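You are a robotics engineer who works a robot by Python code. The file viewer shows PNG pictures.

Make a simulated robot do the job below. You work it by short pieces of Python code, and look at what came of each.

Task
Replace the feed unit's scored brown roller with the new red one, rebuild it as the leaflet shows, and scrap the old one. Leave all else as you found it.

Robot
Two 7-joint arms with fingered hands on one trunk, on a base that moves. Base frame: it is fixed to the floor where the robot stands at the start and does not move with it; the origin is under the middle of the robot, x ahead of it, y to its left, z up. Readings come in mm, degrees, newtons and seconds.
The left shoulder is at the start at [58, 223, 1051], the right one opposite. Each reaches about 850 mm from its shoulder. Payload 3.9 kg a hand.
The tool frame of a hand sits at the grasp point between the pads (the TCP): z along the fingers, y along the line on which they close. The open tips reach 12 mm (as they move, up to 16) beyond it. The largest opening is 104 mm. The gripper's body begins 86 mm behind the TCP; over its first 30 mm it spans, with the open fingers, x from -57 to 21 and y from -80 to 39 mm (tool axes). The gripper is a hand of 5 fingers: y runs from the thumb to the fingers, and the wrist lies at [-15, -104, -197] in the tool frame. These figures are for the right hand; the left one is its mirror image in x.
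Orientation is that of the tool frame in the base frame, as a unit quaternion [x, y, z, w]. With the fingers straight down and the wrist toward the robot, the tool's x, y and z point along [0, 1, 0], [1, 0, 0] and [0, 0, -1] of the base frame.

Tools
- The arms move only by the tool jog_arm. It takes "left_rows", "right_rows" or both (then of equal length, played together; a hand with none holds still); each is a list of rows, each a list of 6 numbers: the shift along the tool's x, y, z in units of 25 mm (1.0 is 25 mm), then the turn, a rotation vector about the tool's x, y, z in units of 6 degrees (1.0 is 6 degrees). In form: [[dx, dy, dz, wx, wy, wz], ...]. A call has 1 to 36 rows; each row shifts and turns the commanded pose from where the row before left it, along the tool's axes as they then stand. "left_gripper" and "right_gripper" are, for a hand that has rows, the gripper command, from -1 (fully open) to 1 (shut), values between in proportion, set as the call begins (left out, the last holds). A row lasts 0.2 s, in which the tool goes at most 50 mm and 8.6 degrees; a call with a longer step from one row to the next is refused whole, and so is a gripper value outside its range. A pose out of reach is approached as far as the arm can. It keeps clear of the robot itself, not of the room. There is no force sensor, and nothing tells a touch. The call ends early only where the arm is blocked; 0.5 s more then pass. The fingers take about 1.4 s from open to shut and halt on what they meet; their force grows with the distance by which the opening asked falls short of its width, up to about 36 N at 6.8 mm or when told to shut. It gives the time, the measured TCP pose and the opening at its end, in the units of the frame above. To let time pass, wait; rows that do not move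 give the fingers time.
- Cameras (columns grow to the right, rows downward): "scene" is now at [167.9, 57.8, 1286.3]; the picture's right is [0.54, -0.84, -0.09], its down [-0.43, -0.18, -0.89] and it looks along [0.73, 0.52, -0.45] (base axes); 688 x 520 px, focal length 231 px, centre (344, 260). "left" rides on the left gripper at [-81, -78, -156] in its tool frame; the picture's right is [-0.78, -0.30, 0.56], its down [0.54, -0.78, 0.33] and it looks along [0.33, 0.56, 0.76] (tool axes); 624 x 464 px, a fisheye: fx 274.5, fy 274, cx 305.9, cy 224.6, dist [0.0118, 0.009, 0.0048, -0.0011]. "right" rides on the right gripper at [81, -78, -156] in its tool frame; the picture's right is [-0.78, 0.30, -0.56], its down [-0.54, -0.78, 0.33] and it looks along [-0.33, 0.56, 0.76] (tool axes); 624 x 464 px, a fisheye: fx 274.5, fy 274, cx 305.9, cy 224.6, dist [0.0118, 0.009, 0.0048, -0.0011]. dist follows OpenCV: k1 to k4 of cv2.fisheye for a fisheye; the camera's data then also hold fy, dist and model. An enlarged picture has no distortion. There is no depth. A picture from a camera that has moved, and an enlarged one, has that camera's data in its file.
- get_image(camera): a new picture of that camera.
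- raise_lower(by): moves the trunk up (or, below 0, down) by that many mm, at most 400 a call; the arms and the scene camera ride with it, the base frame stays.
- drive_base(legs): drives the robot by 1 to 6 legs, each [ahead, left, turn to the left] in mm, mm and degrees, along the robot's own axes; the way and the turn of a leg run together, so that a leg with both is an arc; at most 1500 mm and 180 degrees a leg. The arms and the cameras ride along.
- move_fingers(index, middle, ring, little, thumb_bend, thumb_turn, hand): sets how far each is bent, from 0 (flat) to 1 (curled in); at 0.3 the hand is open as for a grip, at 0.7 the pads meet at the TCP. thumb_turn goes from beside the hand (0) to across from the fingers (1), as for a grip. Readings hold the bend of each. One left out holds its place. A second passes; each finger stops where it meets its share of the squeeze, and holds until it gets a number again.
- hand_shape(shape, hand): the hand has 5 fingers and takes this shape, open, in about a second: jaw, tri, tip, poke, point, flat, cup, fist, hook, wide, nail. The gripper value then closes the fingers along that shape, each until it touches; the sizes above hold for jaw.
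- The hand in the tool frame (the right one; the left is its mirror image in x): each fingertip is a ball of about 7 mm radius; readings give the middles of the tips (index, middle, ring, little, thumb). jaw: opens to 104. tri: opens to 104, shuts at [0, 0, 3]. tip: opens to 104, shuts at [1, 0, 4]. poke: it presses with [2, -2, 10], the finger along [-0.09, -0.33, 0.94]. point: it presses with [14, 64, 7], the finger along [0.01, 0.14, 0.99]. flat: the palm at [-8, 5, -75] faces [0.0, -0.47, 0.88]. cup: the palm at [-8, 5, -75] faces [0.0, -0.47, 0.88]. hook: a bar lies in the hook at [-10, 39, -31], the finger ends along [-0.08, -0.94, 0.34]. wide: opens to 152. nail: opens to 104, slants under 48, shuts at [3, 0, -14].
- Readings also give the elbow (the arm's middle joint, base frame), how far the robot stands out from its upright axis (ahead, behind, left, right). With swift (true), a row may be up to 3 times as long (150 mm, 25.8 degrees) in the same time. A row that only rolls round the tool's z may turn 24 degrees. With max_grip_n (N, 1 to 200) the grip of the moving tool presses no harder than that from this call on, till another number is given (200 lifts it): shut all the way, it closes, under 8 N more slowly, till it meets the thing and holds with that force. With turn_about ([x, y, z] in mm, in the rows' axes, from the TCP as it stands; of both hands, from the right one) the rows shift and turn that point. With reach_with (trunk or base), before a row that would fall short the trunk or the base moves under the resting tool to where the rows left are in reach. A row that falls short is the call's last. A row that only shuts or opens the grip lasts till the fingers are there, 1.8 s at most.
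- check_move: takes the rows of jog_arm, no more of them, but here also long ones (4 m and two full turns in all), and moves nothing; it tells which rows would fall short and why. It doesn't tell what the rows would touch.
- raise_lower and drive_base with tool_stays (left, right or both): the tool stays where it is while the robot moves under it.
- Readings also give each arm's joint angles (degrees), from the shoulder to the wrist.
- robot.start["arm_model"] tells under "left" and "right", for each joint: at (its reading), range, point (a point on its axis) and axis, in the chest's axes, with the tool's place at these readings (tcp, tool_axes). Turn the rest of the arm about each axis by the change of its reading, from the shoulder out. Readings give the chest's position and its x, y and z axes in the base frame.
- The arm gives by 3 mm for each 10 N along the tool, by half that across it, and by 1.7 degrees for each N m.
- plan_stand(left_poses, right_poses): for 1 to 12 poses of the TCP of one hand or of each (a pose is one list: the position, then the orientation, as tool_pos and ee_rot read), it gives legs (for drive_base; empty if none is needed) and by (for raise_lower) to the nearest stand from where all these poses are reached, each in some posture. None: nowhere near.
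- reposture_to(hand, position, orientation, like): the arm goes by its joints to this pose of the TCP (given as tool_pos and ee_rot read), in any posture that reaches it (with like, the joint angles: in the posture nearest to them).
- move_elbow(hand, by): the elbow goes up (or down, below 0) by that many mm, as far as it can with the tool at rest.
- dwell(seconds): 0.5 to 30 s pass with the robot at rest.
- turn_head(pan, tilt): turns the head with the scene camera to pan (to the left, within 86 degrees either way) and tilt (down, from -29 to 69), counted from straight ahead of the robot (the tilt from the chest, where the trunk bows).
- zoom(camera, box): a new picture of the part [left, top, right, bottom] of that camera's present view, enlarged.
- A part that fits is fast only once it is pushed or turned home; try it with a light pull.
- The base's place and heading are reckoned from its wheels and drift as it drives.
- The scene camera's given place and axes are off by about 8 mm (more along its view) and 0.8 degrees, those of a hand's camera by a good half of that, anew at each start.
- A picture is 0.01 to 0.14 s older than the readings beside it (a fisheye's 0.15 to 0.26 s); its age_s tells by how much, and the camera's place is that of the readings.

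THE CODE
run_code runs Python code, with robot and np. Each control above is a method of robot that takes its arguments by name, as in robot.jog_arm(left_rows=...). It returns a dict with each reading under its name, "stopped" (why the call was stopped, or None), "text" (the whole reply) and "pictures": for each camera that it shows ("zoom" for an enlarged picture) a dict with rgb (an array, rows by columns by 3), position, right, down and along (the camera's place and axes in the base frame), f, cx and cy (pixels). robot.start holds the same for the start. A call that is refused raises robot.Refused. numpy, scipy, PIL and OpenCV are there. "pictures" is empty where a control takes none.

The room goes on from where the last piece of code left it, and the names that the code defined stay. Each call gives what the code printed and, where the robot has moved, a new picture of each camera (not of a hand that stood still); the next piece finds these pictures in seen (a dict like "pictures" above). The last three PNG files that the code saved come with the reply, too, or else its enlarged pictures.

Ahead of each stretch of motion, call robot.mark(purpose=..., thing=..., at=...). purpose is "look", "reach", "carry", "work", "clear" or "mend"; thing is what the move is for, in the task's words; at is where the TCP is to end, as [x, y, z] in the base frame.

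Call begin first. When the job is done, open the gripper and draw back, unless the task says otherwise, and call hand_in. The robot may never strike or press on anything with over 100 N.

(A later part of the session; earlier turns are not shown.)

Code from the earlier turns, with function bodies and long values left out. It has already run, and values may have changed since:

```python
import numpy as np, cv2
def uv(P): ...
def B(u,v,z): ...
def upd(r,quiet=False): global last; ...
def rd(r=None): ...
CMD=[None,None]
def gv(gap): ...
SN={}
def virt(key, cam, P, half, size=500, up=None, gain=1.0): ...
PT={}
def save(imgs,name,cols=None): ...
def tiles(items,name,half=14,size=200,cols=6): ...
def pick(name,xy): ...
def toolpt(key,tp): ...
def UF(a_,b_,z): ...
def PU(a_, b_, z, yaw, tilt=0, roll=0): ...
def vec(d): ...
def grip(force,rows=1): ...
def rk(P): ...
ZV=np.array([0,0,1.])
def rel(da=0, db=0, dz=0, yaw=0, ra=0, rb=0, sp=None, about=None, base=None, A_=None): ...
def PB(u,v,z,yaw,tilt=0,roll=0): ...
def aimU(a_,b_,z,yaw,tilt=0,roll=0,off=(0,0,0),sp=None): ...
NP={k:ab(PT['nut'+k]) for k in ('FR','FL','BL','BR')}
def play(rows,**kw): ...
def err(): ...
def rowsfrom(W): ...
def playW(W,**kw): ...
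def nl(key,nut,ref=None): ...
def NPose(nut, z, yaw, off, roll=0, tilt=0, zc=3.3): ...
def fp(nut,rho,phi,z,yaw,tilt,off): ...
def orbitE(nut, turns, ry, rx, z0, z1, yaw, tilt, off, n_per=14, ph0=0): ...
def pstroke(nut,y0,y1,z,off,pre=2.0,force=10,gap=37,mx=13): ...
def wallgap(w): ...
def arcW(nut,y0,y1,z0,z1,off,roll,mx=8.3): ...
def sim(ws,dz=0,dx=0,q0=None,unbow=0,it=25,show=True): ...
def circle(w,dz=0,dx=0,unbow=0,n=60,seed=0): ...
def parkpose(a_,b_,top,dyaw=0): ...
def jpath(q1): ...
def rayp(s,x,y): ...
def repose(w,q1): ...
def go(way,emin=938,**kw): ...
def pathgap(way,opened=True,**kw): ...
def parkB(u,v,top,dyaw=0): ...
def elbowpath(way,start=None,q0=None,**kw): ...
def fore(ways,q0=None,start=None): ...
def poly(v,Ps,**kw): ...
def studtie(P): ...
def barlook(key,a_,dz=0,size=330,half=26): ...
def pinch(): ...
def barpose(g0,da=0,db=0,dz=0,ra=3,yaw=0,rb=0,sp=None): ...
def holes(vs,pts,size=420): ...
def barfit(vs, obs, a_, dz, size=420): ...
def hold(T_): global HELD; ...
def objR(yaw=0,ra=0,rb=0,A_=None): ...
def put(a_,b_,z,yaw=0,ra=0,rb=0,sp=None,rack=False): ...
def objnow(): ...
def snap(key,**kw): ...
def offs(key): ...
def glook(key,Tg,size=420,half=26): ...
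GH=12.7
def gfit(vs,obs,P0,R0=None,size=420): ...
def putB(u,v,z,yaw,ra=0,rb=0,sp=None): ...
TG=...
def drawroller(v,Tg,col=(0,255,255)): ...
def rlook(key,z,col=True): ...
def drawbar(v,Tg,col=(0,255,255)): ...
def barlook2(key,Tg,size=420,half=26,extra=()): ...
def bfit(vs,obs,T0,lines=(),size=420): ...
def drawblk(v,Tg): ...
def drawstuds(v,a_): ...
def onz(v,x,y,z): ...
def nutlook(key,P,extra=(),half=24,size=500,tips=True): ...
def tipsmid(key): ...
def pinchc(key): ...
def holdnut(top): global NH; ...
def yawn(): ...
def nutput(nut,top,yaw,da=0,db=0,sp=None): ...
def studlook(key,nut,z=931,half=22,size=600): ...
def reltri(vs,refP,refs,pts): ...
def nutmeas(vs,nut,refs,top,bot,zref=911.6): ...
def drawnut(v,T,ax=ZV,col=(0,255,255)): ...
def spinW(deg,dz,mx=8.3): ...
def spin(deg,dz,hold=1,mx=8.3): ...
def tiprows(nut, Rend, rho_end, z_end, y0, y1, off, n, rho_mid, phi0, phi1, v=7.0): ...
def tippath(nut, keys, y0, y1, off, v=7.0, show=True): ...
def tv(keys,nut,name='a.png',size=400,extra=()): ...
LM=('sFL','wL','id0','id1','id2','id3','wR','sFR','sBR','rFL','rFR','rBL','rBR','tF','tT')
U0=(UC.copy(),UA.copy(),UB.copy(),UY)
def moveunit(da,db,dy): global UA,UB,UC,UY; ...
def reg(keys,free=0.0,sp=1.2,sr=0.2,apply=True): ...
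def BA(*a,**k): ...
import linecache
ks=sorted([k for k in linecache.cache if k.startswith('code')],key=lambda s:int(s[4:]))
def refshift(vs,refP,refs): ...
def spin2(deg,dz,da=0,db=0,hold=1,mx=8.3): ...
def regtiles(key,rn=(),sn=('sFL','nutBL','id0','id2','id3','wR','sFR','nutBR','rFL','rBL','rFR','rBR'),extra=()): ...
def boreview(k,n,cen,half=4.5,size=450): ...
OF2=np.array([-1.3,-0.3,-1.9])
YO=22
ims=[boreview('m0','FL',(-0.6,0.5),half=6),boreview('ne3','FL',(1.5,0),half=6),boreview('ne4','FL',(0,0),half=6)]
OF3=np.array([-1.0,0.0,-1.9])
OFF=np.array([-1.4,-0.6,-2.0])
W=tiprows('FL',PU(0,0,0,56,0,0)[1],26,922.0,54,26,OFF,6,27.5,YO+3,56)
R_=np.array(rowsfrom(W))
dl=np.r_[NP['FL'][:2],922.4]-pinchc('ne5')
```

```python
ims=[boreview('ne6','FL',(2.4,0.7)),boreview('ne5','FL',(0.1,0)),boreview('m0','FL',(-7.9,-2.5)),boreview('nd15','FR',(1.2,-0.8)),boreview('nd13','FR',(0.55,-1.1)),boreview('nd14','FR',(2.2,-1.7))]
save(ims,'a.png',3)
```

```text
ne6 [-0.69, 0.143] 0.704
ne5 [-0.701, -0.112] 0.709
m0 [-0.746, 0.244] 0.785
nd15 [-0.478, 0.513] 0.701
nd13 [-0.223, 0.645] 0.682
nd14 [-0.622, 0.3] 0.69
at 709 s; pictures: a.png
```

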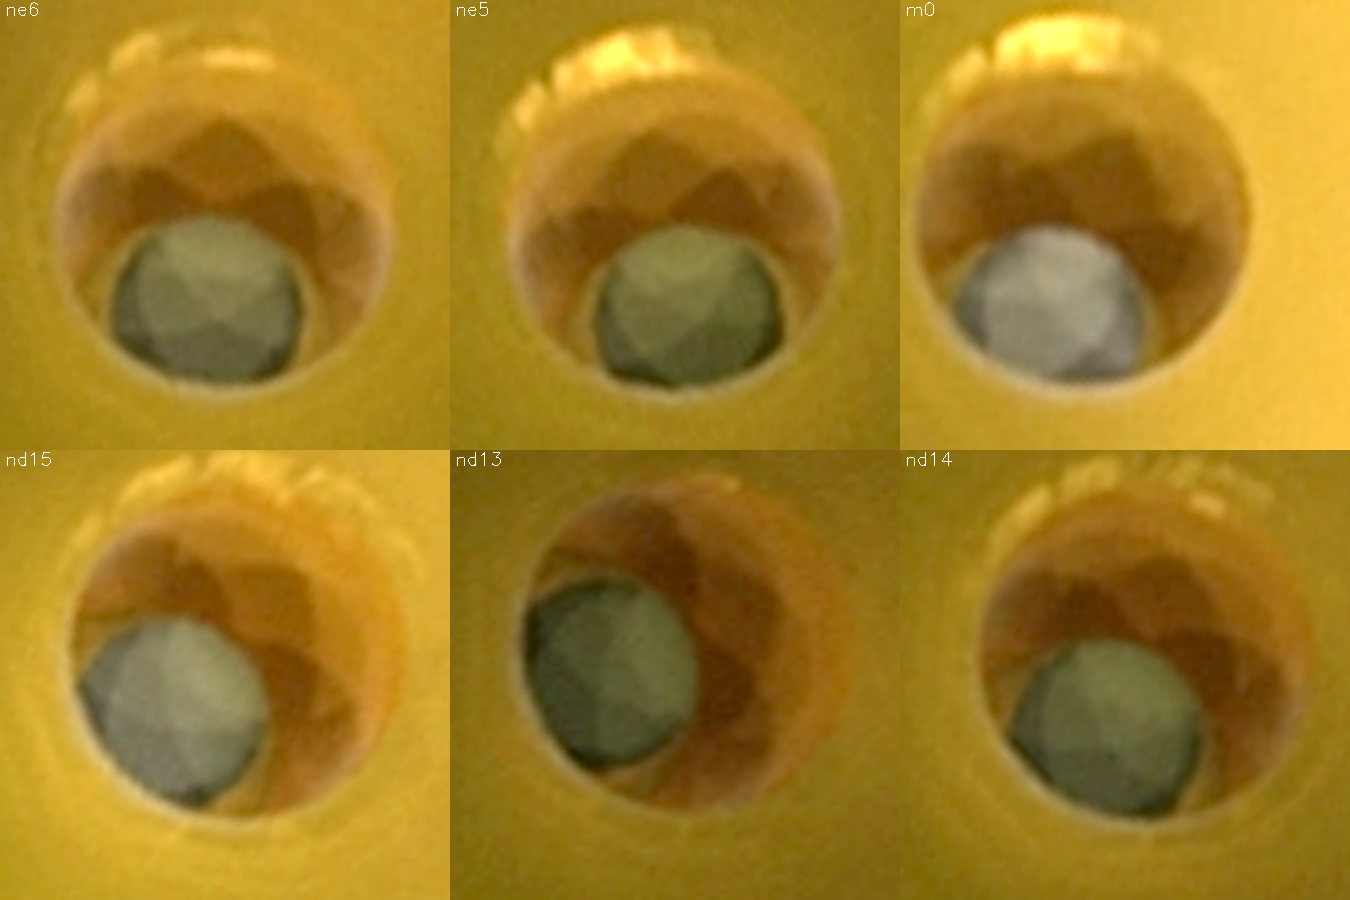

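```python
out=''
for k in ks:
    s=''.join(linecache.cache[k][2])
    if ('guard' in s or any(("'ga%d'"%i) in s for i in range(9))) and int(k[4:])<209:
        out+='#### '+k+'\n'+'\n'.join(l for l in s.split('\n') if not l.startswith('    ') and not l.startswith('def '))+'\n'
print(len(out));print(out[-12000:])
```

```text
,nutBL=(1052,365,975,20),nutFR=(980,85,945,20),bar=(1052,225,975,0),red=(685,123,900,90),slot=(685,252,905,90),park=(790,380,885,90),guard=(920,225,880,0),scrap=(710,0,960,90))
for h in (42,47,52):
  for uc in (235,250):
evalstand(245,150,48,True)

#### code25

A0=22.3;a=np.radians(A0);U=np.array([np.cos(a),np.sin(a),0]);V=np.array([-np.sin(a),np.cos(a),0])
for n,(s_,r_) in dict(corner=(None,None),nutFL=((225,89),(478,221)),nutBL=((245,61),(525,245)),baseFL=((207,153),(421,242)),rackFL=((119,432),(99,151)),rackFR=((522,466),(90,470)),rackBR=((496,230),(406,488)),rackBL=((217,206),(367,247)),guardhole=((248,109),(463,245))).items():
print(uv(np.r_[last['robot x, y, heading'][:2],0]))
print([uv(onz(zs,x,y,940)) for x,y in [(225,89),(245,61),(495,123),(493,92)]])

#### code26

need=dict(purple=(1043,280,990,90),white=(1043,140,990,90),roller=(1043,210,905,90),nutBL=(1081,346,965,20),nutFR=(1005,72,930,20),bar=(1081,210,965,0),red=(705,110,890,90),slot=(705,260,900,90),park=(810,380,880,90),guard=(940,210,875,0),scrap=(730,-10,950,90))
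for h in (47,50,53):
  for uc in (270,):

#### code67

T2('base FL',(vC,62,620),(vD,224,208));T2('base FR',(vC,1325,657),(vD,902,558))
robot.mark(purpose='clear',thing='finned head',at=list(CMD[0]+[0,0,40]))
release(41)
robot.mark(purpose='reach',thing='yellow guard',at=list(UF(-57.8,0,917)))
r=go([up(25,20),up(55),PU(-58,0,955,0,-21),PU(-58,0,940,0,-21)+(15,)],hold=2)
LG=['nutFL','nutBL','nutFR','nutBR','ghL','ghR','pinF']
vs=quick('g0',UF(-50,0,922),half=50,rP=[PT[n] for n in LG],sP=[PT[n] for n in LG])
tiles([(n,'g0',c) for c in ('right','scene') for n in LG],'b.png',cols=7,size=180)

#### code70

grip(12);GR['guard']=(CMD[0].copy(),CMD[1].copy())
vs=quick('g2',UF(-52,0,915),half=40,size=650,rP=[PT[n] for n in LG+NF])
L3=['nutFL','nutBL','id0','id1','wL','wR','tF','ghL','ghR']
tiles([(n,'g2','right') for n in L3],'b.png',cols=9,size=150,half=9)

#### code72

robot.mark(purpose='carry',thing='yellow guard',at=list(B(950,250,867)))
r=go([up(13,3.5)],hold=2)
vs=quick('g3',UF(-55,0,920),half=40,size=650,rP=[PT[n] for n in LG+NF],sP=[PT[n] for n in ('ghL','ghR')])
save([virt('g3','scene',UF(-55,0,915),170,(1300,400))],'b.png');save([virt('g3','right',UF(-55,90,915),60,(900,600))],'c.png')

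#### code74

pick('b.png',[(74,62),(223,62),(372,63),(521,63),(671,62),(821,65),(974,63),(1118,63),(76,226),(376,226),(527,225),(825,226),(976,223),(1129,224),(1276,224)])
BA();offs('g3')
# guard frame: origin under the middle between its holes
GH=12.7;GL=124.0
gF=lambda b,z:(-4.5,b,z)
Tg=fitpose(UF(-61,0,902.8),[(vb,224,178,(0,111.6,GH)),(ve,347,164,(0,111.6,GH)),(vb,179,187,gF(GL,GH)),(ve,137,192,gF(GL,GH)),(vb,181,232,gF(GL,0)),(ve,156,373,gF(GL,0)),(ve,209,53,(14.6,GL,GH)),(vd,486,199,gF(-GL,0))],
 [(vb,900,209,gF(GL,0),gF(-GL,0)),(vb,500,221,gF(GL,0),gF(-GL,0)),(vd,135,372,gF(GL,0),gF(-GL,0)),(vd,220,178,gF(GL,GH),gF(-GL,GH))])
for p in [(0,111.6,0),(0,-111.6,0),(14.6,111,GH),(14.6,0,GH),(14.6,-111,GH)]:print(p,ab(Tg[0]+Tg[1]@np.array(p)))
for i in (0,1,4):print('tip in guard frame',Tg[1].T@(toolpt('g3',SN['g3']['tips'][i])-Tg[0]))
print('pin tip',onpl(vd,360,314,0,-61))

#### code75

robot.mark(purpose='mend',thing='yellow guard',at=list(UF(-58,0,918)))
r=go([rel(-1.6,0,0,-0.7,sp=3),rel(-1.6,0,-5,-0.7,sp=2.5)],hold=2)
snap('g4',rbox=None,sbox=None,rP=[UF(-58,-112,915),UF(-58,112,910),UF(-55,0,918)],sP=[UF(-55,0,915)])
vd=virt('g4','right',UF(-58,-112,912),30,(500,450));ve=virt('g4','right',UF(-58,112,910),22,(500,450));save([vd,ve,virt('g4','right',UF(-55,0,918),32,(500,450))],'a.png')
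save([virt('g4','scene',UF(-55,0,915),170,(1300,400))],'b.png')

#### code76

r=go([rel(0,0,3,0,sp=1.5)],gap=30,hold=3)
guardlook('g5')

#### code77

robot.mark(purpose='mend',thing='yellow guard',at=list(UF(-56,-14,945)))
r=go([up(10,10),PU(-56,-14,946,0,0)],hold=0)
r=upd(robot.hand_shape(shape='nail',hand='right'));rd()
r=go([],gap=30,hold=1)
snap('g6',rbox=(70,110,420,400),sbox=(280,205,394,311))
vt=showtips('g6',half=50,size=650);save(vt,'a.png')
save([virt('g6','scene',UF(-55,0,925),170,(1300,500))],'b.png')
tiles([(n,'g6',c) for c in ('right','scene') for n in L3[:7]+['id2','id3']],'c.png',cols=9,size=150,half=9)

#### code80

o=(1.3,-1.4,-1.6)
robot.mark(purpose='mend',thing='yellow guard',at=list(UF(-80,-15,911)))
r=go([aimU(-76,-15,922,0,off=o,sp=14),aimU(-76.4,-15,915.5,0,off=o,sp=5),aimU(-80.4,-15,911.5,0,off=o,sp=2.5)],hold=2)
guardlook('g7')

#### code172
HB=holes(vs,[((211,206),(216,625)),((1060,205),(1055,625))])
for n in ('pinF','pinB'):pass
print('first try',ab(GR['guard'][0]),np.degrees(Rot.from_matrix(PU(0,0,0,0)[1].T@GR['guard'][1]).as_rotvec()).round(1))
OFF=np.array([-1.0,0,-1.5])
hov=aimU(-56,2,965,0,off=OFF)
fore([[up(25,10),up(62),hov],[aimU(-56,2,916,0,off=OFF)],[aimU(-56,2,960,0,off=OFF),PB(880,340,950,50),PB(780,400,930,90),PB(780,400,864,90)],[PB(780,400,960,90),aimU(0,0,960,88),aimU(0,0,900,88)],[aimU(0,0,960,88),PR_(152,0,950,0),PR_(152,0,895,0)],[PR_(152,0,950,0),PR_(0,-80,950,90),PR_(0,-80,879,90)],[PR_(0,-80,950,90),aimU(0,0,960,88)]])
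robot.mark(purpose='reach',thing='yellow guard',at=list(aimU(-56,2,916,0)[0]))
go([up(25,10),up(62),hov],rstep=8)
r=upd(robot.hand_shape(shape='tri',hand='right'));rd()
go([aimU(-56,2,938,0,off=OFF)],gap=27,step=8,hold=2)
PG=UF(-56,0,913)
snap('g0',rbox=None,sbox=None,rP=[PG,PT['sFR'],PT['sBR'],PT['sFL'],PT['sBL'],PT['wL'],PT['wR']],sP=[PG])
vs=[virt('g0',c_,PG,45,600) for c_ in ('right','scene')];save(vs,'a.png')
tiles([(n,'g0','right') for n in ('wL','wR','sFR','sFL','sBR','sBL','tF')],'b.png',cols=7,size=200,half=10)
#### code173
pick('b.png',[(103,103),(298,106),(703,105),(1103,110),(1299,99)]);BA();d,_=offs('g0')
for k in (0,1,4):print(ab(toolpt('g0',SN['g0']['tips'][k])))
OFF=np.array([d[0]-0.3,d[1],d[2]])
go([aimU(-55.7,0.3,915.3,0,off=OFF,sp=7)],hold=1)
snap('g1',rbox=None,sbox=None,rP=[PG],sP=[PG])
grip(16);print(err());GR['guard']=(CMD[0].copy(),CMD[1].copy())
snap('g2',rbox=None,sbox=None,rP=[PG],sP=[PG])
save([virt(k,c_,PG,32,450) for k in ('g1','g2') for c_ in ('right','scene')],'a.png',2)
#### code175
OFF=np.array([-2.4,0.3,-1.8])
robot.mark(purpose='mend',thing='yellow guard',at=list(aimU(-55.7,0.3,915.3,0)[0]))
go([aimU(-50,0.3,948,0,off=OFF,sp=20),aimU(-55.7,0.3,934,0,off=OFF,sp=10),aimU(-55.7,0.3,915.3,0,off=OFF,sp=7)],gap=28,hold=1)
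snap('ga1',rbox=None,sbox=None,rP=[PG],sP=[PG])
vs=[virt('ga1',c_,PG,32,500) for c_ in ('right','scene')]
for v in vs:
save(vs,'a.png',2)
for k in (0,1,4):print(ab(toolpt('ga1',SN['ga1']['tips'][k])))
#### code176
grip(14);print(err());GR['guard']=(CMD[0].copy(),CMD[1].copy())
robot.mark(purpose='carry',thing='yellow guard',at=list(PB(780,400,864,90)[0]))
go([up(16,4),up(26,7)],hold=2)
vs=glook('ga2',(UF(-61,0,902.5+26),objR()))
#### code177
GH=12.7
T_=gfit(vs,[(0,212,171,(0,111.6,GH)),(0,108,188,(-4.5,124,GH)),(0,139,41,(14.6,124,GH)),(3,204,586,(0,111.6,GH)),(3,104,612,(-4.5,124,GH)),(3,129,503,(14.6,124,GH)),(3,115,682,(-4.5,124,0)),(5,1042,542,(0,-111.6,GH)),(5,1141,568,(-4.5,-124,GH)),(5,1120,459,(14.6,-124,GH)),(5,1134,634,(-4.5,-124,0))],UF(-61,0,928.5))
hold(T_);print(HELD[0].round(1),Rot.from_matrix(HELD[1]@PU(0,0,0,0)[1].T@objR()).as_euler('xyz',degrees=True).round(1))
for k in (0,1,4):print((T_[1].T@(toolpt('ga2',SN['ga2']['tips'][k])-T_[0])).round(1))
print(ab(B(790,400,0)),[uv(PT[n]) for n in ('rFL','rBL')])
for rb in (0,-6,-12):
  fore([[up(15),putB(900,300,950,40,0,rb),putB(790,402,915,90,0,rb)],[putB(790,402,851,90,0,rb)]])
#### code178
go([up(14,8),putB(930,290,945,35,0,-15),putB(830,385,930,80,0,-15),putB(795,402,905,90,0,-15)],step=30,rstep=7)
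r=upd(robot.move_elbow(hand='right',by=45));rd()
go([putB(795,402,860,90,0,-14)],step=14,hold=2)
vs=glook('ga3',objnow())
#### code179
go([putB(795,402,852.3,90,0,-13.5)],step=4,quiet=True);print(err())
PK['guard']=(CMD[0].copy(),CMD[1].copy())
robot.mark(purpose='clear',thing='yellow guard',at=list(up(70)[0]))
release(20);release(31)
vs=glook('ga4',(B(792,400,851),objR(90-UY)))
at 709 s; pictures: none, as the robot has not moved
```

```python
def viewold(key,cam,P,half,size):return virt(key,cam,P,half,size,gain=1.15)
Po=lambda a_,b_,z:U0[0]+U0[1]*a_+U0[2]*b_+ZV*z
save([viewold('ga1','right',Po(-56,0,913),32,450),viewold('ga1','scene',Po(-56,0,913),32,450),viewold('ga2','right',Po(-56,0,938),32,450),viewold('ga2','scene',Po(-56,0,938),32,450),viewold('ga2','right',Po(-56,112,936),26,450),viewold('g6','right',Po(-56,112,910),26,450)],'a.png',3)
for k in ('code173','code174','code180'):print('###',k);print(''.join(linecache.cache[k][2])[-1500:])
print(SN['ga1']['tips'],SN['ga2']['tips'],SN['ga2']['gap'])
```

```text
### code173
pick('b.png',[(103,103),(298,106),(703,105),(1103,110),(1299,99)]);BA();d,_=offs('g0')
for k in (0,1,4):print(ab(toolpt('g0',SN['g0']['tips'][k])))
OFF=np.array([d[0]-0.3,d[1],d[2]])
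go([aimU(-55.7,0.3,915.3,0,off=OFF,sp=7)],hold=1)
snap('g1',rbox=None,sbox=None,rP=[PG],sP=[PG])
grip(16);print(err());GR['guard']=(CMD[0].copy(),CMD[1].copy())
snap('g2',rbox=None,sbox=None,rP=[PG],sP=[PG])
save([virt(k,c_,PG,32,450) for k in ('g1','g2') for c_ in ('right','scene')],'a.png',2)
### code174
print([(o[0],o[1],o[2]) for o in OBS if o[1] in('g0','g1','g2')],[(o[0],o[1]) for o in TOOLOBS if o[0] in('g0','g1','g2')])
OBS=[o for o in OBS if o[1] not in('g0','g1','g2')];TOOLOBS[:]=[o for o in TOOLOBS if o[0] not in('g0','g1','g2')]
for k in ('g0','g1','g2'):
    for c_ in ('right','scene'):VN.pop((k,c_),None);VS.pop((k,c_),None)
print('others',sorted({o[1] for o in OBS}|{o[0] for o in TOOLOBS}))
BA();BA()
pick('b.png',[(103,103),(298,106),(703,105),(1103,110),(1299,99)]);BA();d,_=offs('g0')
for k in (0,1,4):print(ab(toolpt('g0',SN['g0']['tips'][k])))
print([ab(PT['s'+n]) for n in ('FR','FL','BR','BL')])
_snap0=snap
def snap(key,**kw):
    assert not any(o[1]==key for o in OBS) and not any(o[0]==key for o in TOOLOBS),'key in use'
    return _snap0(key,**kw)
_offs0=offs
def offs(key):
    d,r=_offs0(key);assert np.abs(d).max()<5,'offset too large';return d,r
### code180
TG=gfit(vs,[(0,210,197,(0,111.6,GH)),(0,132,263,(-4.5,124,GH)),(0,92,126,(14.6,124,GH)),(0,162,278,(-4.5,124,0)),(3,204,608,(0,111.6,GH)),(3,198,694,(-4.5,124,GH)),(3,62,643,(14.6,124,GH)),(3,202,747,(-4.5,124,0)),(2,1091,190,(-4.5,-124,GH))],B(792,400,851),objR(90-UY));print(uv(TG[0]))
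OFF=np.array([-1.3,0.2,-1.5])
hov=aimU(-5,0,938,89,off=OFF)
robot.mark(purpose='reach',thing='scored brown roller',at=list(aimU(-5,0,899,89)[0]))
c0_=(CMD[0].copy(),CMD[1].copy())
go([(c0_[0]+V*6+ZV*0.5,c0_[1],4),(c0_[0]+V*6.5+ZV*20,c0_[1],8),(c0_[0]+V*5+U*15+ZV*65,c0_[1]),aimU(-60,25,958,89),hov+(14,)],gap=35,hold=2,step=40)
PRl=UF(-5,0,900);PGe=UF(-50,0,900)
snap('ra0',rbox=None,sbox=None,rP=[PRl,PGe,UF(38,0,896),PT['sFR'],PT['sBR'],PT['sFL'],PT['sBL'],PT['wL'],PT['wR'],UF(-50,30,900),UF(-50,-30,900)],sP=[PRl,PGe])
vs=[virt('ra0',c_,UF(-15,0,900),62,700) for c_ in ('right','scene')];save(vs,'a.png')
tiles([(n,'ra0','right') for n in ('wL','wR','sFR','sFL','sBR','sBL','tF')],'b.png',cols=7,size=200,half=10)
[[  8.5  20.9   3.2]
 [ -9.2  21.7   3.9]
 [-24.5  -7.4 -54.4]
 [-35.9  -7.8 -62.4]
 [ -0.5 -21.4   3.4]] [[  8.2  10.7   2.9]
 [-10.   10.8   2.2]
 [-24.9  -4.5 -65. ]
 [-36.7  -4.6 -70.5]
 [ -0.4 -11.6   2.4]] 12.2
at 709 s; pictures: a.png
```

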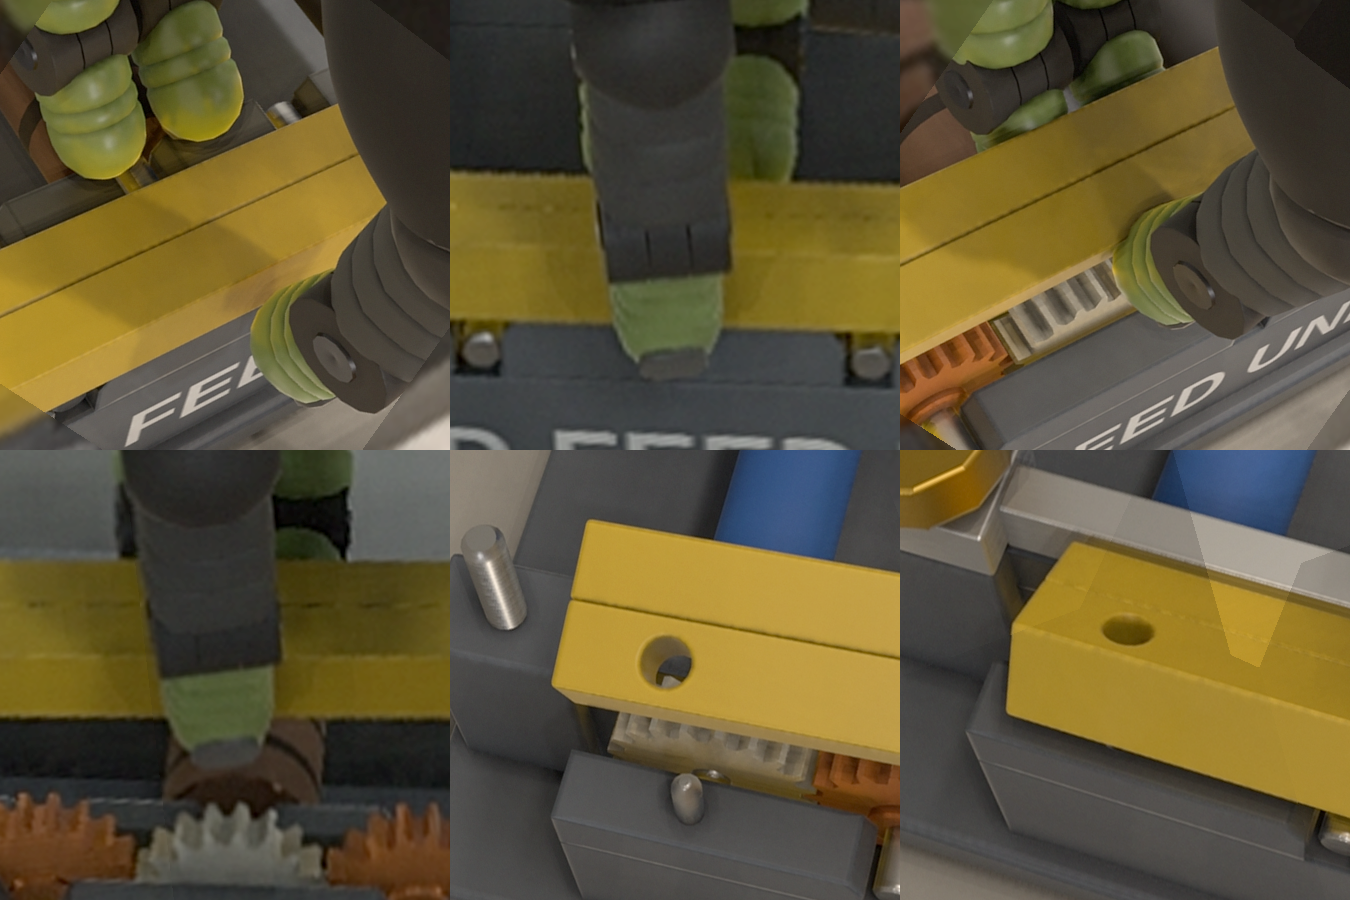

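```python
Ru0=np.stack([U0[1],U0[2],ZV],1);P0=Po(-61,0,928.5)
E=[P0+Ru0@np.array(p) for p in ((0,111.6,10),(0,0,8),(0,-111.6,10))]
vs=[virt('ga2',c_,P,26,420,gain=1.1) for c_ in ('right','scene') for P in E]
T_=gfit(vs,[(0,212,171,(0,111.6,GH)),(0,108,188,(-4.5,124,GH)),(0,139,41,(14.6,124,GH)),(3,204,586,(0,111.6,GH)),(3,104,612,(-4.5,124,GH)),(3,129,503,(14.6,124,GH)),(3,115,682,(-4.5,124,0)),(5,1042,542,(0,-111.6,GH)),(5,1141,568,(-4.5,-124,GH)),(5,1120,459,(14.6,-124,GH)),(5,1134,634,(-4.5,-124,0))],P0,Ru0)
for k in (0,1,4):print((T_[1].T@(toolpt('ga2',SN['ga2']['tips'][k])-T_[0])).round(1))
print('parked',uv(TG[0]),uv(TG[1][:,1]).round(3).tolist())
Pn=TG[0]+TG[1]@np.array([4,124,7]);Pf=TG[0]+TG[1]@np.array([4,-124,7])
snap('gb0',rbox=None,sbox=None,rP=[Pn,Pf,TG[0]],sP=[Pn,Pf,TG[0]])
vs=[virt('gb0','scene',Pn,18,500,gain=1.2),virt('gb0','right',Pf,18,500,gain=1.4),virt('gb0','scene',Pf,18,500,gain=1.2)]
for v in vs:
    for b_ in (124,-124):poly(v,[TG[0]+TG[1]@np.array([a_,b_,z]) for a_,z in ((-4.5,0),(4.5,0),(4.5,10),(14.6,10),(14.6,12.7),(-4.5,12.7),(-4.5,0))])
save(vs,'a.png')
```

```text
shift [9.63, 0.7, 3.26] rot(a,b,z) [-0.62, -15.56, 1.59] sd [0.58, 0.11, 0.33, 0.23, 1.08, 0.28] maxres 0.44
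[10.   7.1  5. ]
[  9.7 -11.1   5.4]
[-11.6  -0.9  11.5]
parked [793.  403.3 846.3] [-0.999, -0.013, 0.04]
gb0 rest pose [1033.1  365.   927.2] minus aim [-0.48, 1.33, -0.05] [0.35, 0.1, 0.19]
at 709 s; pictures: a.png
```

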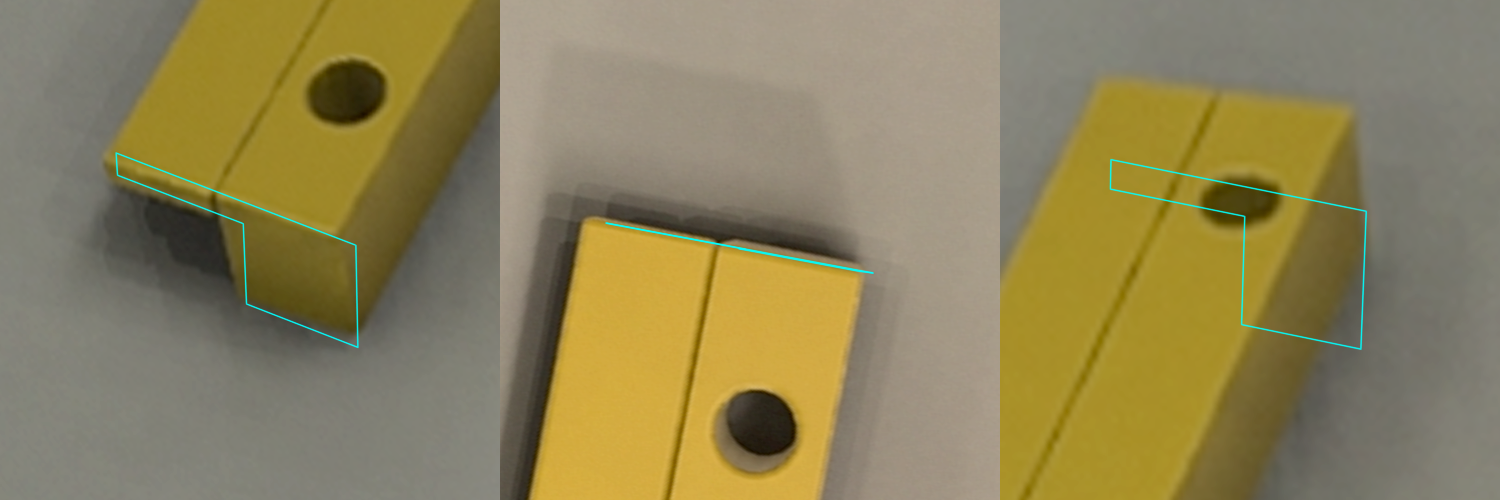

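```python
for k in ('g3','g4','g5','ga3'):
    s=SN[k];print(k,s['gap'],s['tips'][[0,1,4]].tolist(),((s['cmd'][0]-U0[0])@U0[1]).round(1),s['cmd'][0][2].round(1),vec(s['cmd'][1][:,2]).round(2))
save([viewold('g3','right',Po(-56,0,918),32,450),viewold('g3','scene',Po(-56,0,918),32,450),viewold('g3','right',Po(-58,112,912),26,450),viewold('g3','right',Po(-58,-112,918),30,450),viewold('ga3','right',B(790,405,868),32,450),viewold('ga3','scene',B(790,405,868),32,450)],'a.png',3)
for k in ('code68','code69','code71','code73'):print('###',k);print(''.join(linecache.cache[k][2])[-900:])
```

```text
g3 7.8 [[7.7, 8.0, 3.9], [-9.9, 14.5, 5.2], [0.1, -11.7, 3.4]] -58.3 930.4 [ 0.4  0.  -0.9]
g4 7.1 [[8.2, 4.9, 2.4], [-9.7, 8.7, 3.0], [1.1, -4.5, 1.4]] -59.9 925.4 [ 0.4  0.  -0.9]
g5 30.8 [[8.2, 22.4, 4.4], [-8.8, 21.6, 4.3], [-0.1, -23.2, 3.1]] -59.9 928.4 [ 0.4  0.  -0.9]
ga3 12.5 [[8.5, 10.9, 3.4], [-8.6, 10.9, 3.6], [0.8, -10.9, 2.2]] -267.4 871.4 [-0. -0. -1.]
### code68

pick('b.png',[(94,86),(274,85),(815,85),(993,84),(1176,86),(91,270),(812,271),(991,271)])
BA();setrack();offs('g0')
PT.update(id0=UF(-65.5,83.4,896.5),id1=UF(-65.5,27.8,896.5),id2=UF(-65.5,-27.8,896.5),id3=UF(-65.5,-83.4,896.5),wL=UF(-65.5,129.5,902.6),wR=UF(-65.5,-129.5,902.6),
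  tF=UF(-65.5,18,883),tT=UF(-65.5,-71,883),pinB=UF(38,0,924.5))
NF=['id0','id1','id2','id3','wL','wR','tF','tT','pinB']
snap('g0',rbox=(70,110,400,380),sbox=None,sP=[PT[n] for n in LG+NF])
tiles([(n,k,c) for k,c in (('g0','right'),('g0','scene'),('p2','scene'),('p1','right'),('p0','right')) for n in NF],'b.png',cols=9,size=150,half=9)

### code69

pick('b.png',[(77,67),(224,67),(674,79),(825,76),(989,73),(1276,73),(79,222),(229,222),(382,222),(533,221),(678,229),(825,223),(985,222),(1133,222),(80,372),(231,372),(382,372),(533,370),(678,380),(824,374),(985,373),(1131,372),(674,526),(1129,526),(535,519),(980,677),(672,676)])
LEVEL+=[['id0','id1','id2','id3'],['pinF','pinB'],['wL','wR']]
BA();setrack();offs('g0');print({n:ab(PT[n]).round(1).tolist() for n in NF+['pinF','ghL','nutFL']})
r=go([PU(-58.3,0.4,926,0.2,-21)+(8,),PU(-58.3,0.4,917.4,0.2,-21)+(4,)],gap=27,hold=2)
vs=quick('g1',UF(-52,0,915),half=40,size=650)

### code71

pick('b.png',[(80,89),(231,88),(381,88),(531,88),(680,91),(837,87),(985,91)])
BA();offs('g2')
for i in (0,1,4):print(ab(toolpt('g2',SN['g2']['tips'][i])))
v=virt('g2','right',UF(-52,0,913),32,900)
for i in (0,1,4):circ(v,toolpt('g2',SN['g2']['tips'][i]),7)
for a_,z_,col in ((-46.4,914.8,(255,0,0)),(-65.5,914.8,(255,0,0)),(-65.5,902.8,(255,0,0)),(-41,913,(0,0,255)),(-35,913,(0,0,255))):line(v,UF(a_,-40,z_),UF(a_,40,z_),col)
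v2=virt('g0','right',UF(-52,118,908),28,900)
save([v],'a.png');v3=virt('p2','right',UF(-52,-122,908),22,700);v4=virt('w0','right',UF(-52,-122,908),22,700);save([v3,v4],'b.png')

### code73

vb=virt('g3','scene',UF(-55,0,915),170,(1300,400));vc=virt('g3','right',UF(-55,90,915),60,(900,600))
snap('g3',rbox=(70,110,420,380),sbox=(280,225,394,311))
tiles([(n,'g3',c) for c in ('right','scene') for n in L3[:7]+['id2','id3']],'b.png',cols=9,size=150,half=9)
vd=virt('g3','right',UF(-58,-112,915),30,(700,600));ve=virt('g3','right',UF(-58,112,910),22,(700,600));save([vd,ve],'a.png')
at 709 s; pictures: a.png
```

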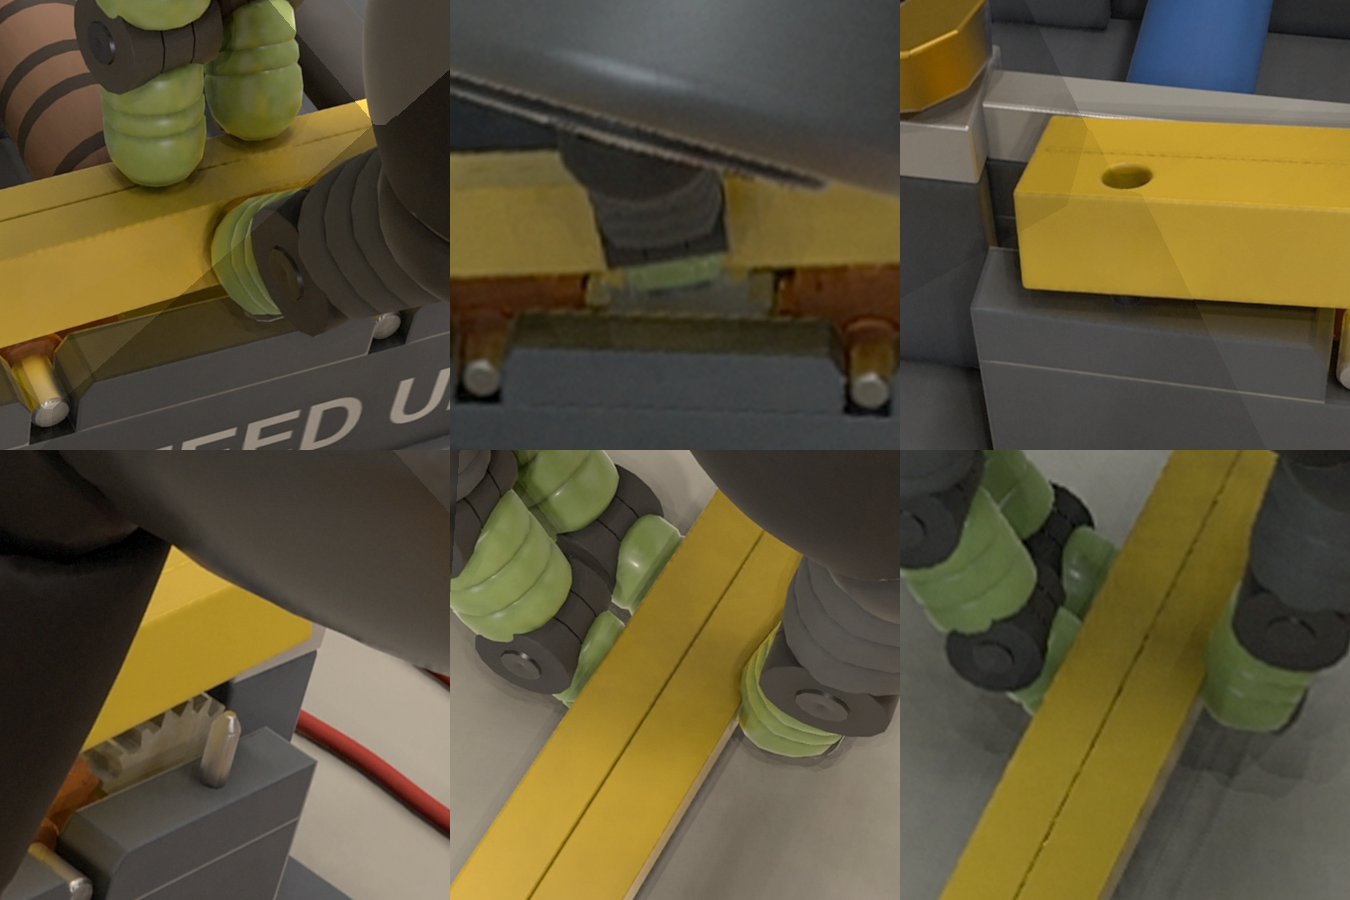

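```python
h1=onz(vs[0],347,92,863.5);h2=onz(vs[2],240,201,863.5);h2b=onz(vs[1],255,431,863.5)
h1,h2,h2b=[uv(UF(*h)) for h in (h1,h2,h2b)];print(h1,h2,h2b,np.linalg.norm(h1-h2))
gc=(h1+h2)/2;gy=np.degrees(np.arctan2(h1[1]-h2[1],h1[0]-h2[0]))-90;gy=(gy+360)%360;print(gc,gy)
TGp=(B(gc[0],gc[1],850.8),objR(gy-UY))
def gpose(T,a_,b_,z,off=(0,0,0),sp=None,tilt=0):
    # TCP at the guard's point (a,b,z), fingers on the roof's side
    Rh=T[1]@objR().T@PU(0,0,0,0,tilt)[1];w=(T[0]+T[1]@np.array([a_,b_,z])-UA*off[0]-UB*off[1]-ZV*off[2],Rh);return w+(sp,) if sp else w
OFF=np.array([-1.5,-0.8,-1.8])
w1=[rel(0,0,9,sp=7),rel(-10,0,38),rel(-45,-5,50,yaw=8)]
w2=[PB(880,375,955,70),gpose(TGp,5,0,65,OFF),gpose(TGp,5,0,34,OFF,sp=14)]
fore([w1,w2,[gpose(TGp,5,0,15,OFF)],[gpose(TGp,5,0,70,OFF),PB(850,340,950,60),PB(940,260,960,15),aimU(-56,0,945,0)],[aimU(-56,0,923,0)]])
```

```text
[681.7 402.5 863.5] [905.1 403.7 863.5] [905.8 404.6 863.5] 223.40327952800166
[793.4 403.1 863.5] 90.30717470756605
  low [ 803.   43. 1057.] end [ 802.   24. 1070.] [104.  56. -73.  77.  69. -78.  30.] err 0.0
  low [ 801.    7. 1026.] end [ 801.    7. 1026.] [ 91.  59. -72. 102.  87. -64.   2.] err 0.0
  low [ 800.    5. 1020.] end [ 800.    5. 1020.] [ 89.  59. -73. 102.  85. -62.   2.] err 0.0
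  low [ 801.    6. 1023.] end [ 789.  -55. 1056.] [101.  70. -75.  92.  55. -95.  69.] err 0.0
  low [ 787.  -60. 1051.] end [ 787.  -60. 1051.] [ 99.  71. -76.  93.  55. -92.  71.] err 0.0
at 709 s; pictures: none, as the robot has not moved
```

```python
robot.mark(purpose='clear',thing='front-left brass thumb nut',at=[float(x) for x in w1[-1][0]])
play([[0]*6]*2,right_gripper=gv(38))
go(w1,quiet=True)
robot.mark(purpose='reach',thing='yellow guard',at=[float(x) for x in gpose(TGp,5,0,15,OFF)[0]])
r=upd(robot.hand_shape(shape='tri',hand='right'))
go(w2,gap=28,hold=2)
E=[TGp[0]+TGp[1]@np.array(p) for p in ((0,111.6,10),(4,0,12),(0,-111.6,10))]
snap('gb1',rbox=None,sbox=None,rP=E+[PT['rFL'],PT['rBL']],sP=E+[PT['rFL'],PT['rBL']]+[PT[n] for n in LM])
vs=[virt('gb1',c_,P,26 if k!=1 else 36,420,gain=1.1) for c_ in ('right','scene') for k,P in enumerate(E)];save(vs,'a.png',3)
tiles([(n,'gb1','scene') for n in ('nutFL','nutBL','id0','id2','id3','wR','nutFR','nutBR','rFL','rBL','rFR','rBR')]+[(n,'gb1','right') for n in ('rFL','rBL')],'b.png',half=10,size=230)
```

```text
elbow low [ 801.    8. 1024.] leaflet 999.0 end q [ 90.  58. -71. 102.  86. -65.   2.] ikerr 0.0
t 716.9 uvz [792.6 407.1 887.3] gap 27.4 q [ 90.  59. -71. 103.  87. -64.   2.] elbow [ 799.    6. 1027.]
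 bend [0.59, 0.59, 0.95, 0.96, 0.59, 1.0] tips [[8.3, 20.9, 3.8], [-9.0, 21.1, 4.8], [-25.0, -6.9, -54.7], [-37.1, -9.3, -62.5], [-0.6, -22.6, 3.2]]
 err uvz [-2.23, -1.74, 0.7] rot(u,v,z) [0.31, 0.41, 0.24]
gb1 rest pose [793.2 407.6 887.3] minus aim [-1.66, -1.19, 0.75] [0.14, 0.46, 0.06]
at 717 s; pictures: scene, right, a.png, b.png
```

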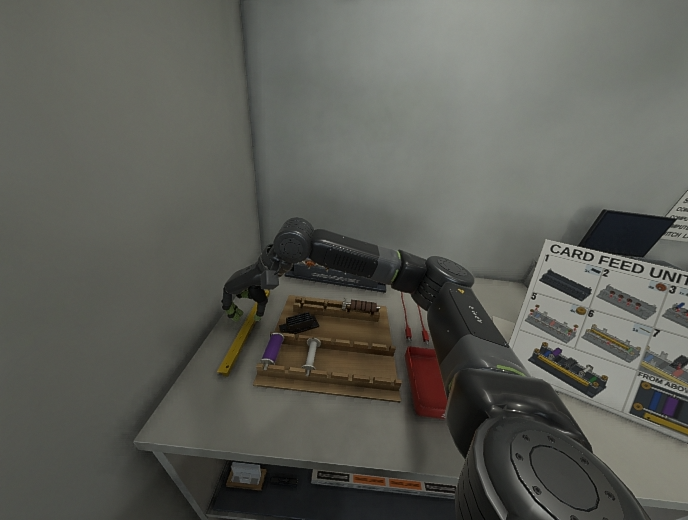

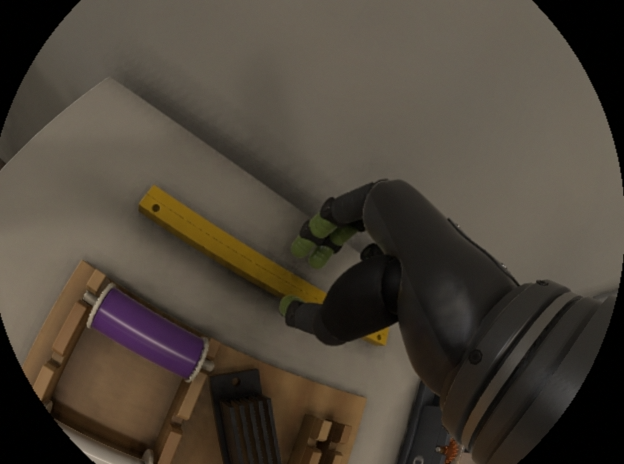

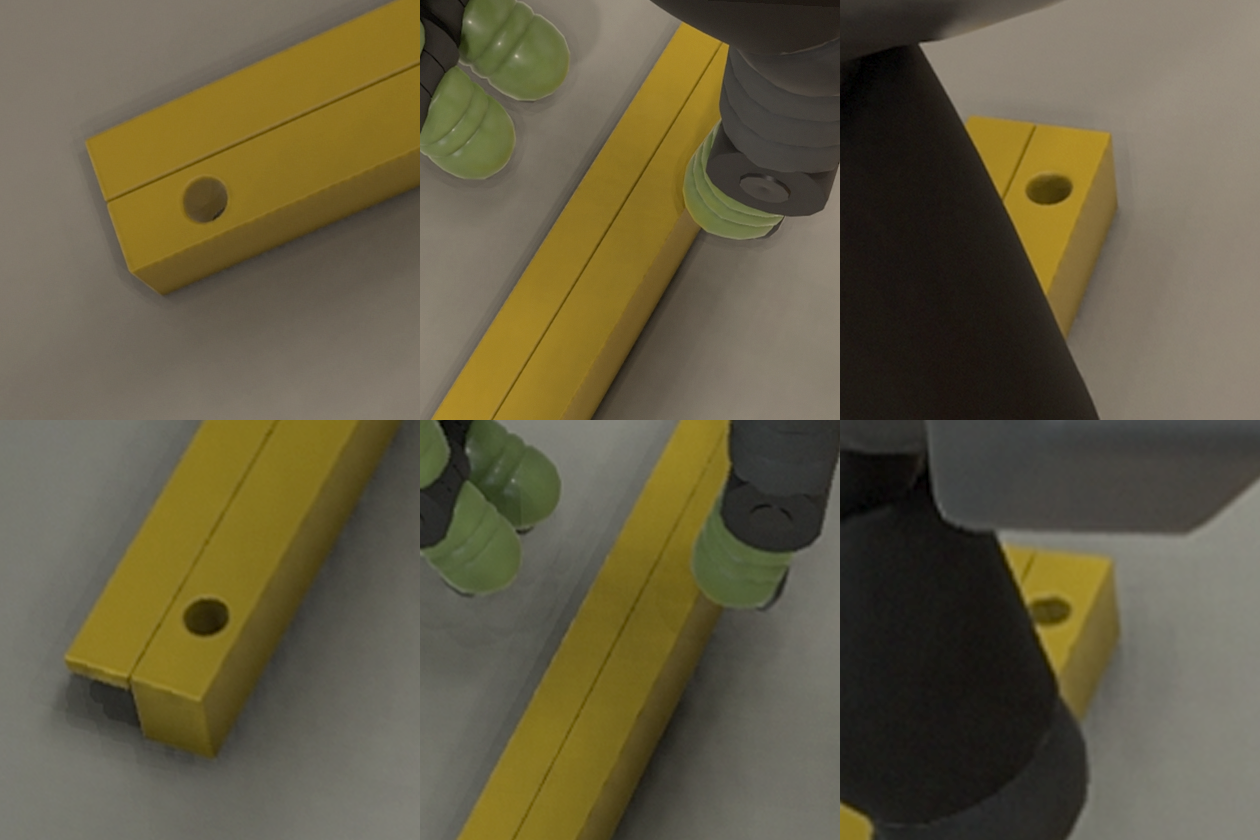

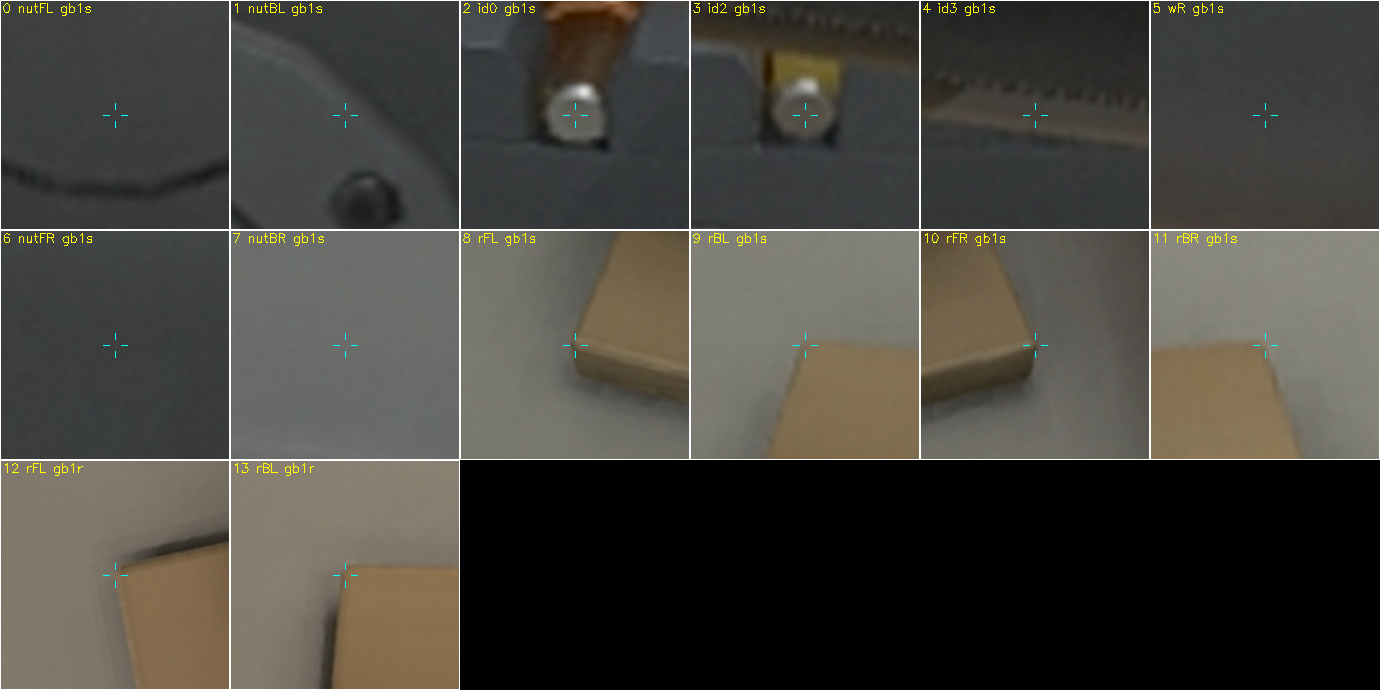

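```python
pick('b.png',[(576,116),(804,110),(574,341),(805,342),(1036,342),(1265,342),(116,570),(345,566)]);reg('gb1');offs('gb1')
ob_=[(0,205,199,(0,111.6,GH)),(0,131,272,(-4.5,124,GH)),(0,85,140,(14.6,124,GH)),(0,163,294,(-4.5,124,0)),(2,1049,189,(0,-111.6,GH)),(2,1111,133,(-4.5,-124,GH)),(2,1117,209,(-4.5,-124,0)),(2,968,116,(14.6,-124,GH)),(3,206,617,(0,111.6,GH)),(3,200,699,(-4.5,124,GH)),(3,66,659,(14.6,124,GH)),(3,216,758,(-4.5,124,0)),(5,1049,610,(0,-111.6,GH)),(5,1112,556,(-4.5,-124,GH))]
Ta=gfit(vs,ob_,TGp[0],TGp[1]);Tb=gfit(vs,ob_[:8],TGp[0],TGp[1])
for i,x,y,p in ob_:
    if p[2]==GH:print(p,(TGp[1].T@(UF(*onz(vs[i],x%420,y%420,863.5))-TGp[0])).round(1))
tp=np.array([[8.3,21.2,3.9],[-9.2,21.3,4.0],[0,-21.9,3.2]])
for T_ in (Ta,Tb):print([(T_[1].T@(toolpt('gb1',t_)-T_[0])).round(1).tolist() for t_ in tp])
```

```text
cost 1.2 unit [-0.0, -0.0, 0.0] worst [('id0', 'gb1', 's', 0.34), ('id2', 'gb1', 's', 0.2), ('rFL', 'gb1', 's', 0.18)] {('gb1', 'right'): [-0.3, -0.32, -0.63, 0.0, 0.03, 0.07], ('gb1', 'scene'): [-0.07, -0.08, -0.19, 0.01, -0.0, 0.0]}
gb1 true [-279.4  170.1  886.7] true-aim [-1.95, -1.53, 0.11] rot [0.12, 0.51, 0.13]
shift [-0.23, -0.47, -0.67] rot(a,b,z) [0.18, 1.01, 0.08] sd [0.17, 0.12, 0.19, 0.07, 0.75, 0.05] maxres 0.57
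shift [0.33, -0.02, -1.88] rot(a,b,z) [-0.5, 0.18, -0.22] sd [0.38, 0.38, 0.86, 0.6, 0.94, 0.24] maxres 0.43
(0, 111.6, 12.7) [  0.  111.6  12.7]
(-4.5, 124, 12.7) [ -4.9 123.3  12.7]
(14.6, 124, 12.7) [ 13.9 123.4  12.7]
(0, -111.6, 12.7) [  -0.2 -111.3   12.7]
(-4.5, -124, 12.7) [  -5.  -123.    12.7]
(14.6, -124, 12.7) [  14.  -122.9   12.7]
(0, 111.6, 12.7) [  0.  111.9  12.7]
(-4.5, 124, 12.7) [ -4.7 123.5  12.7]
(14.6, 124, 12.7) [ 13.7 123.7  12.7]
(0, -111.6, 12.7) [  -0.  -111.8   12.7]
(-4.5, -124, 12.7) [  -4.7 -123.6   12.7]
[[25.2, 9.4, 33.2], [25.3, -8.1, 33.0], [-17.9, 1.1, 33.0]]
[[25.0, 8.7, 34.2], [25.2, -8.8, 33.8], [-18.0, 0.1, 34.5]]
at 717 s; pictures: none, as the robot has not moved
```

```python
GA=TGp[1][:,0];GB=TGp[1][:,1]
go([(CMD[0]+GA*0.9-GB*0.2-ZV*8,CMD[1],7),(CMD[0]+GA*0.9-GB*0.2-ZV*21.2,CMD[1],6)],gap=24,hold=3)
def gmid(key,T,half=26):
    E=[T[0]+T[1]@np.array(p) for p in ((0,111.6,10),(4,0,12),(0,-111.6,10))]
    snap(key,rbox=None,sbox=None,rP=E+[PT['rFL'],PT['rBL']],sP=E+[PT['rFL'],PT['rBL']])
    return [virt(key,c_,P,half,420,gain=1.1) for c_ in ('right','scene') for k,P in enumerate(E)]
vs=gmid('gb2',TGp);save(vs,'a.png',3)
tiles([(n,'gb2',c_) for c_ in ('scene','right') for n in ('rFL','rBL')],'b.png',half=10,size=230)
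```

```text
elbow low [ 799.    6. 1017.] leaflet 999.0 end q [ 88.  58. -72. 102.  85. -62.   1.] ikerr 0.0
t 718.9 uvz [793.  409.7 865. ] gap 24.2 q [ 88.  59. -72. 103.  85. -62.   1.] elbow [ 800.    8. 1017.]
 bend [0.61, 0.61, 0.95, 0.96, 0.61, 1.0] tips [[8.1, 18.9, 4.3], [-8.7, 19.8, 4.8], [-25.0, -6.9, -54.7], [-36.4, -7.8, -61.7], [0.1, -20.0, 3.2]]
 err uvz [-2.09, 0.03, -0.4] rot(u,v,z) [0.31, 0.41, 0.24]
gb2 rest pose [793.3 409.7 865.9] minus aim [-1.75, -0.03, 0.47] [0.25, 0.41, -0.04]
at 719 s; pictures: scene, right, a.png, b.png
```

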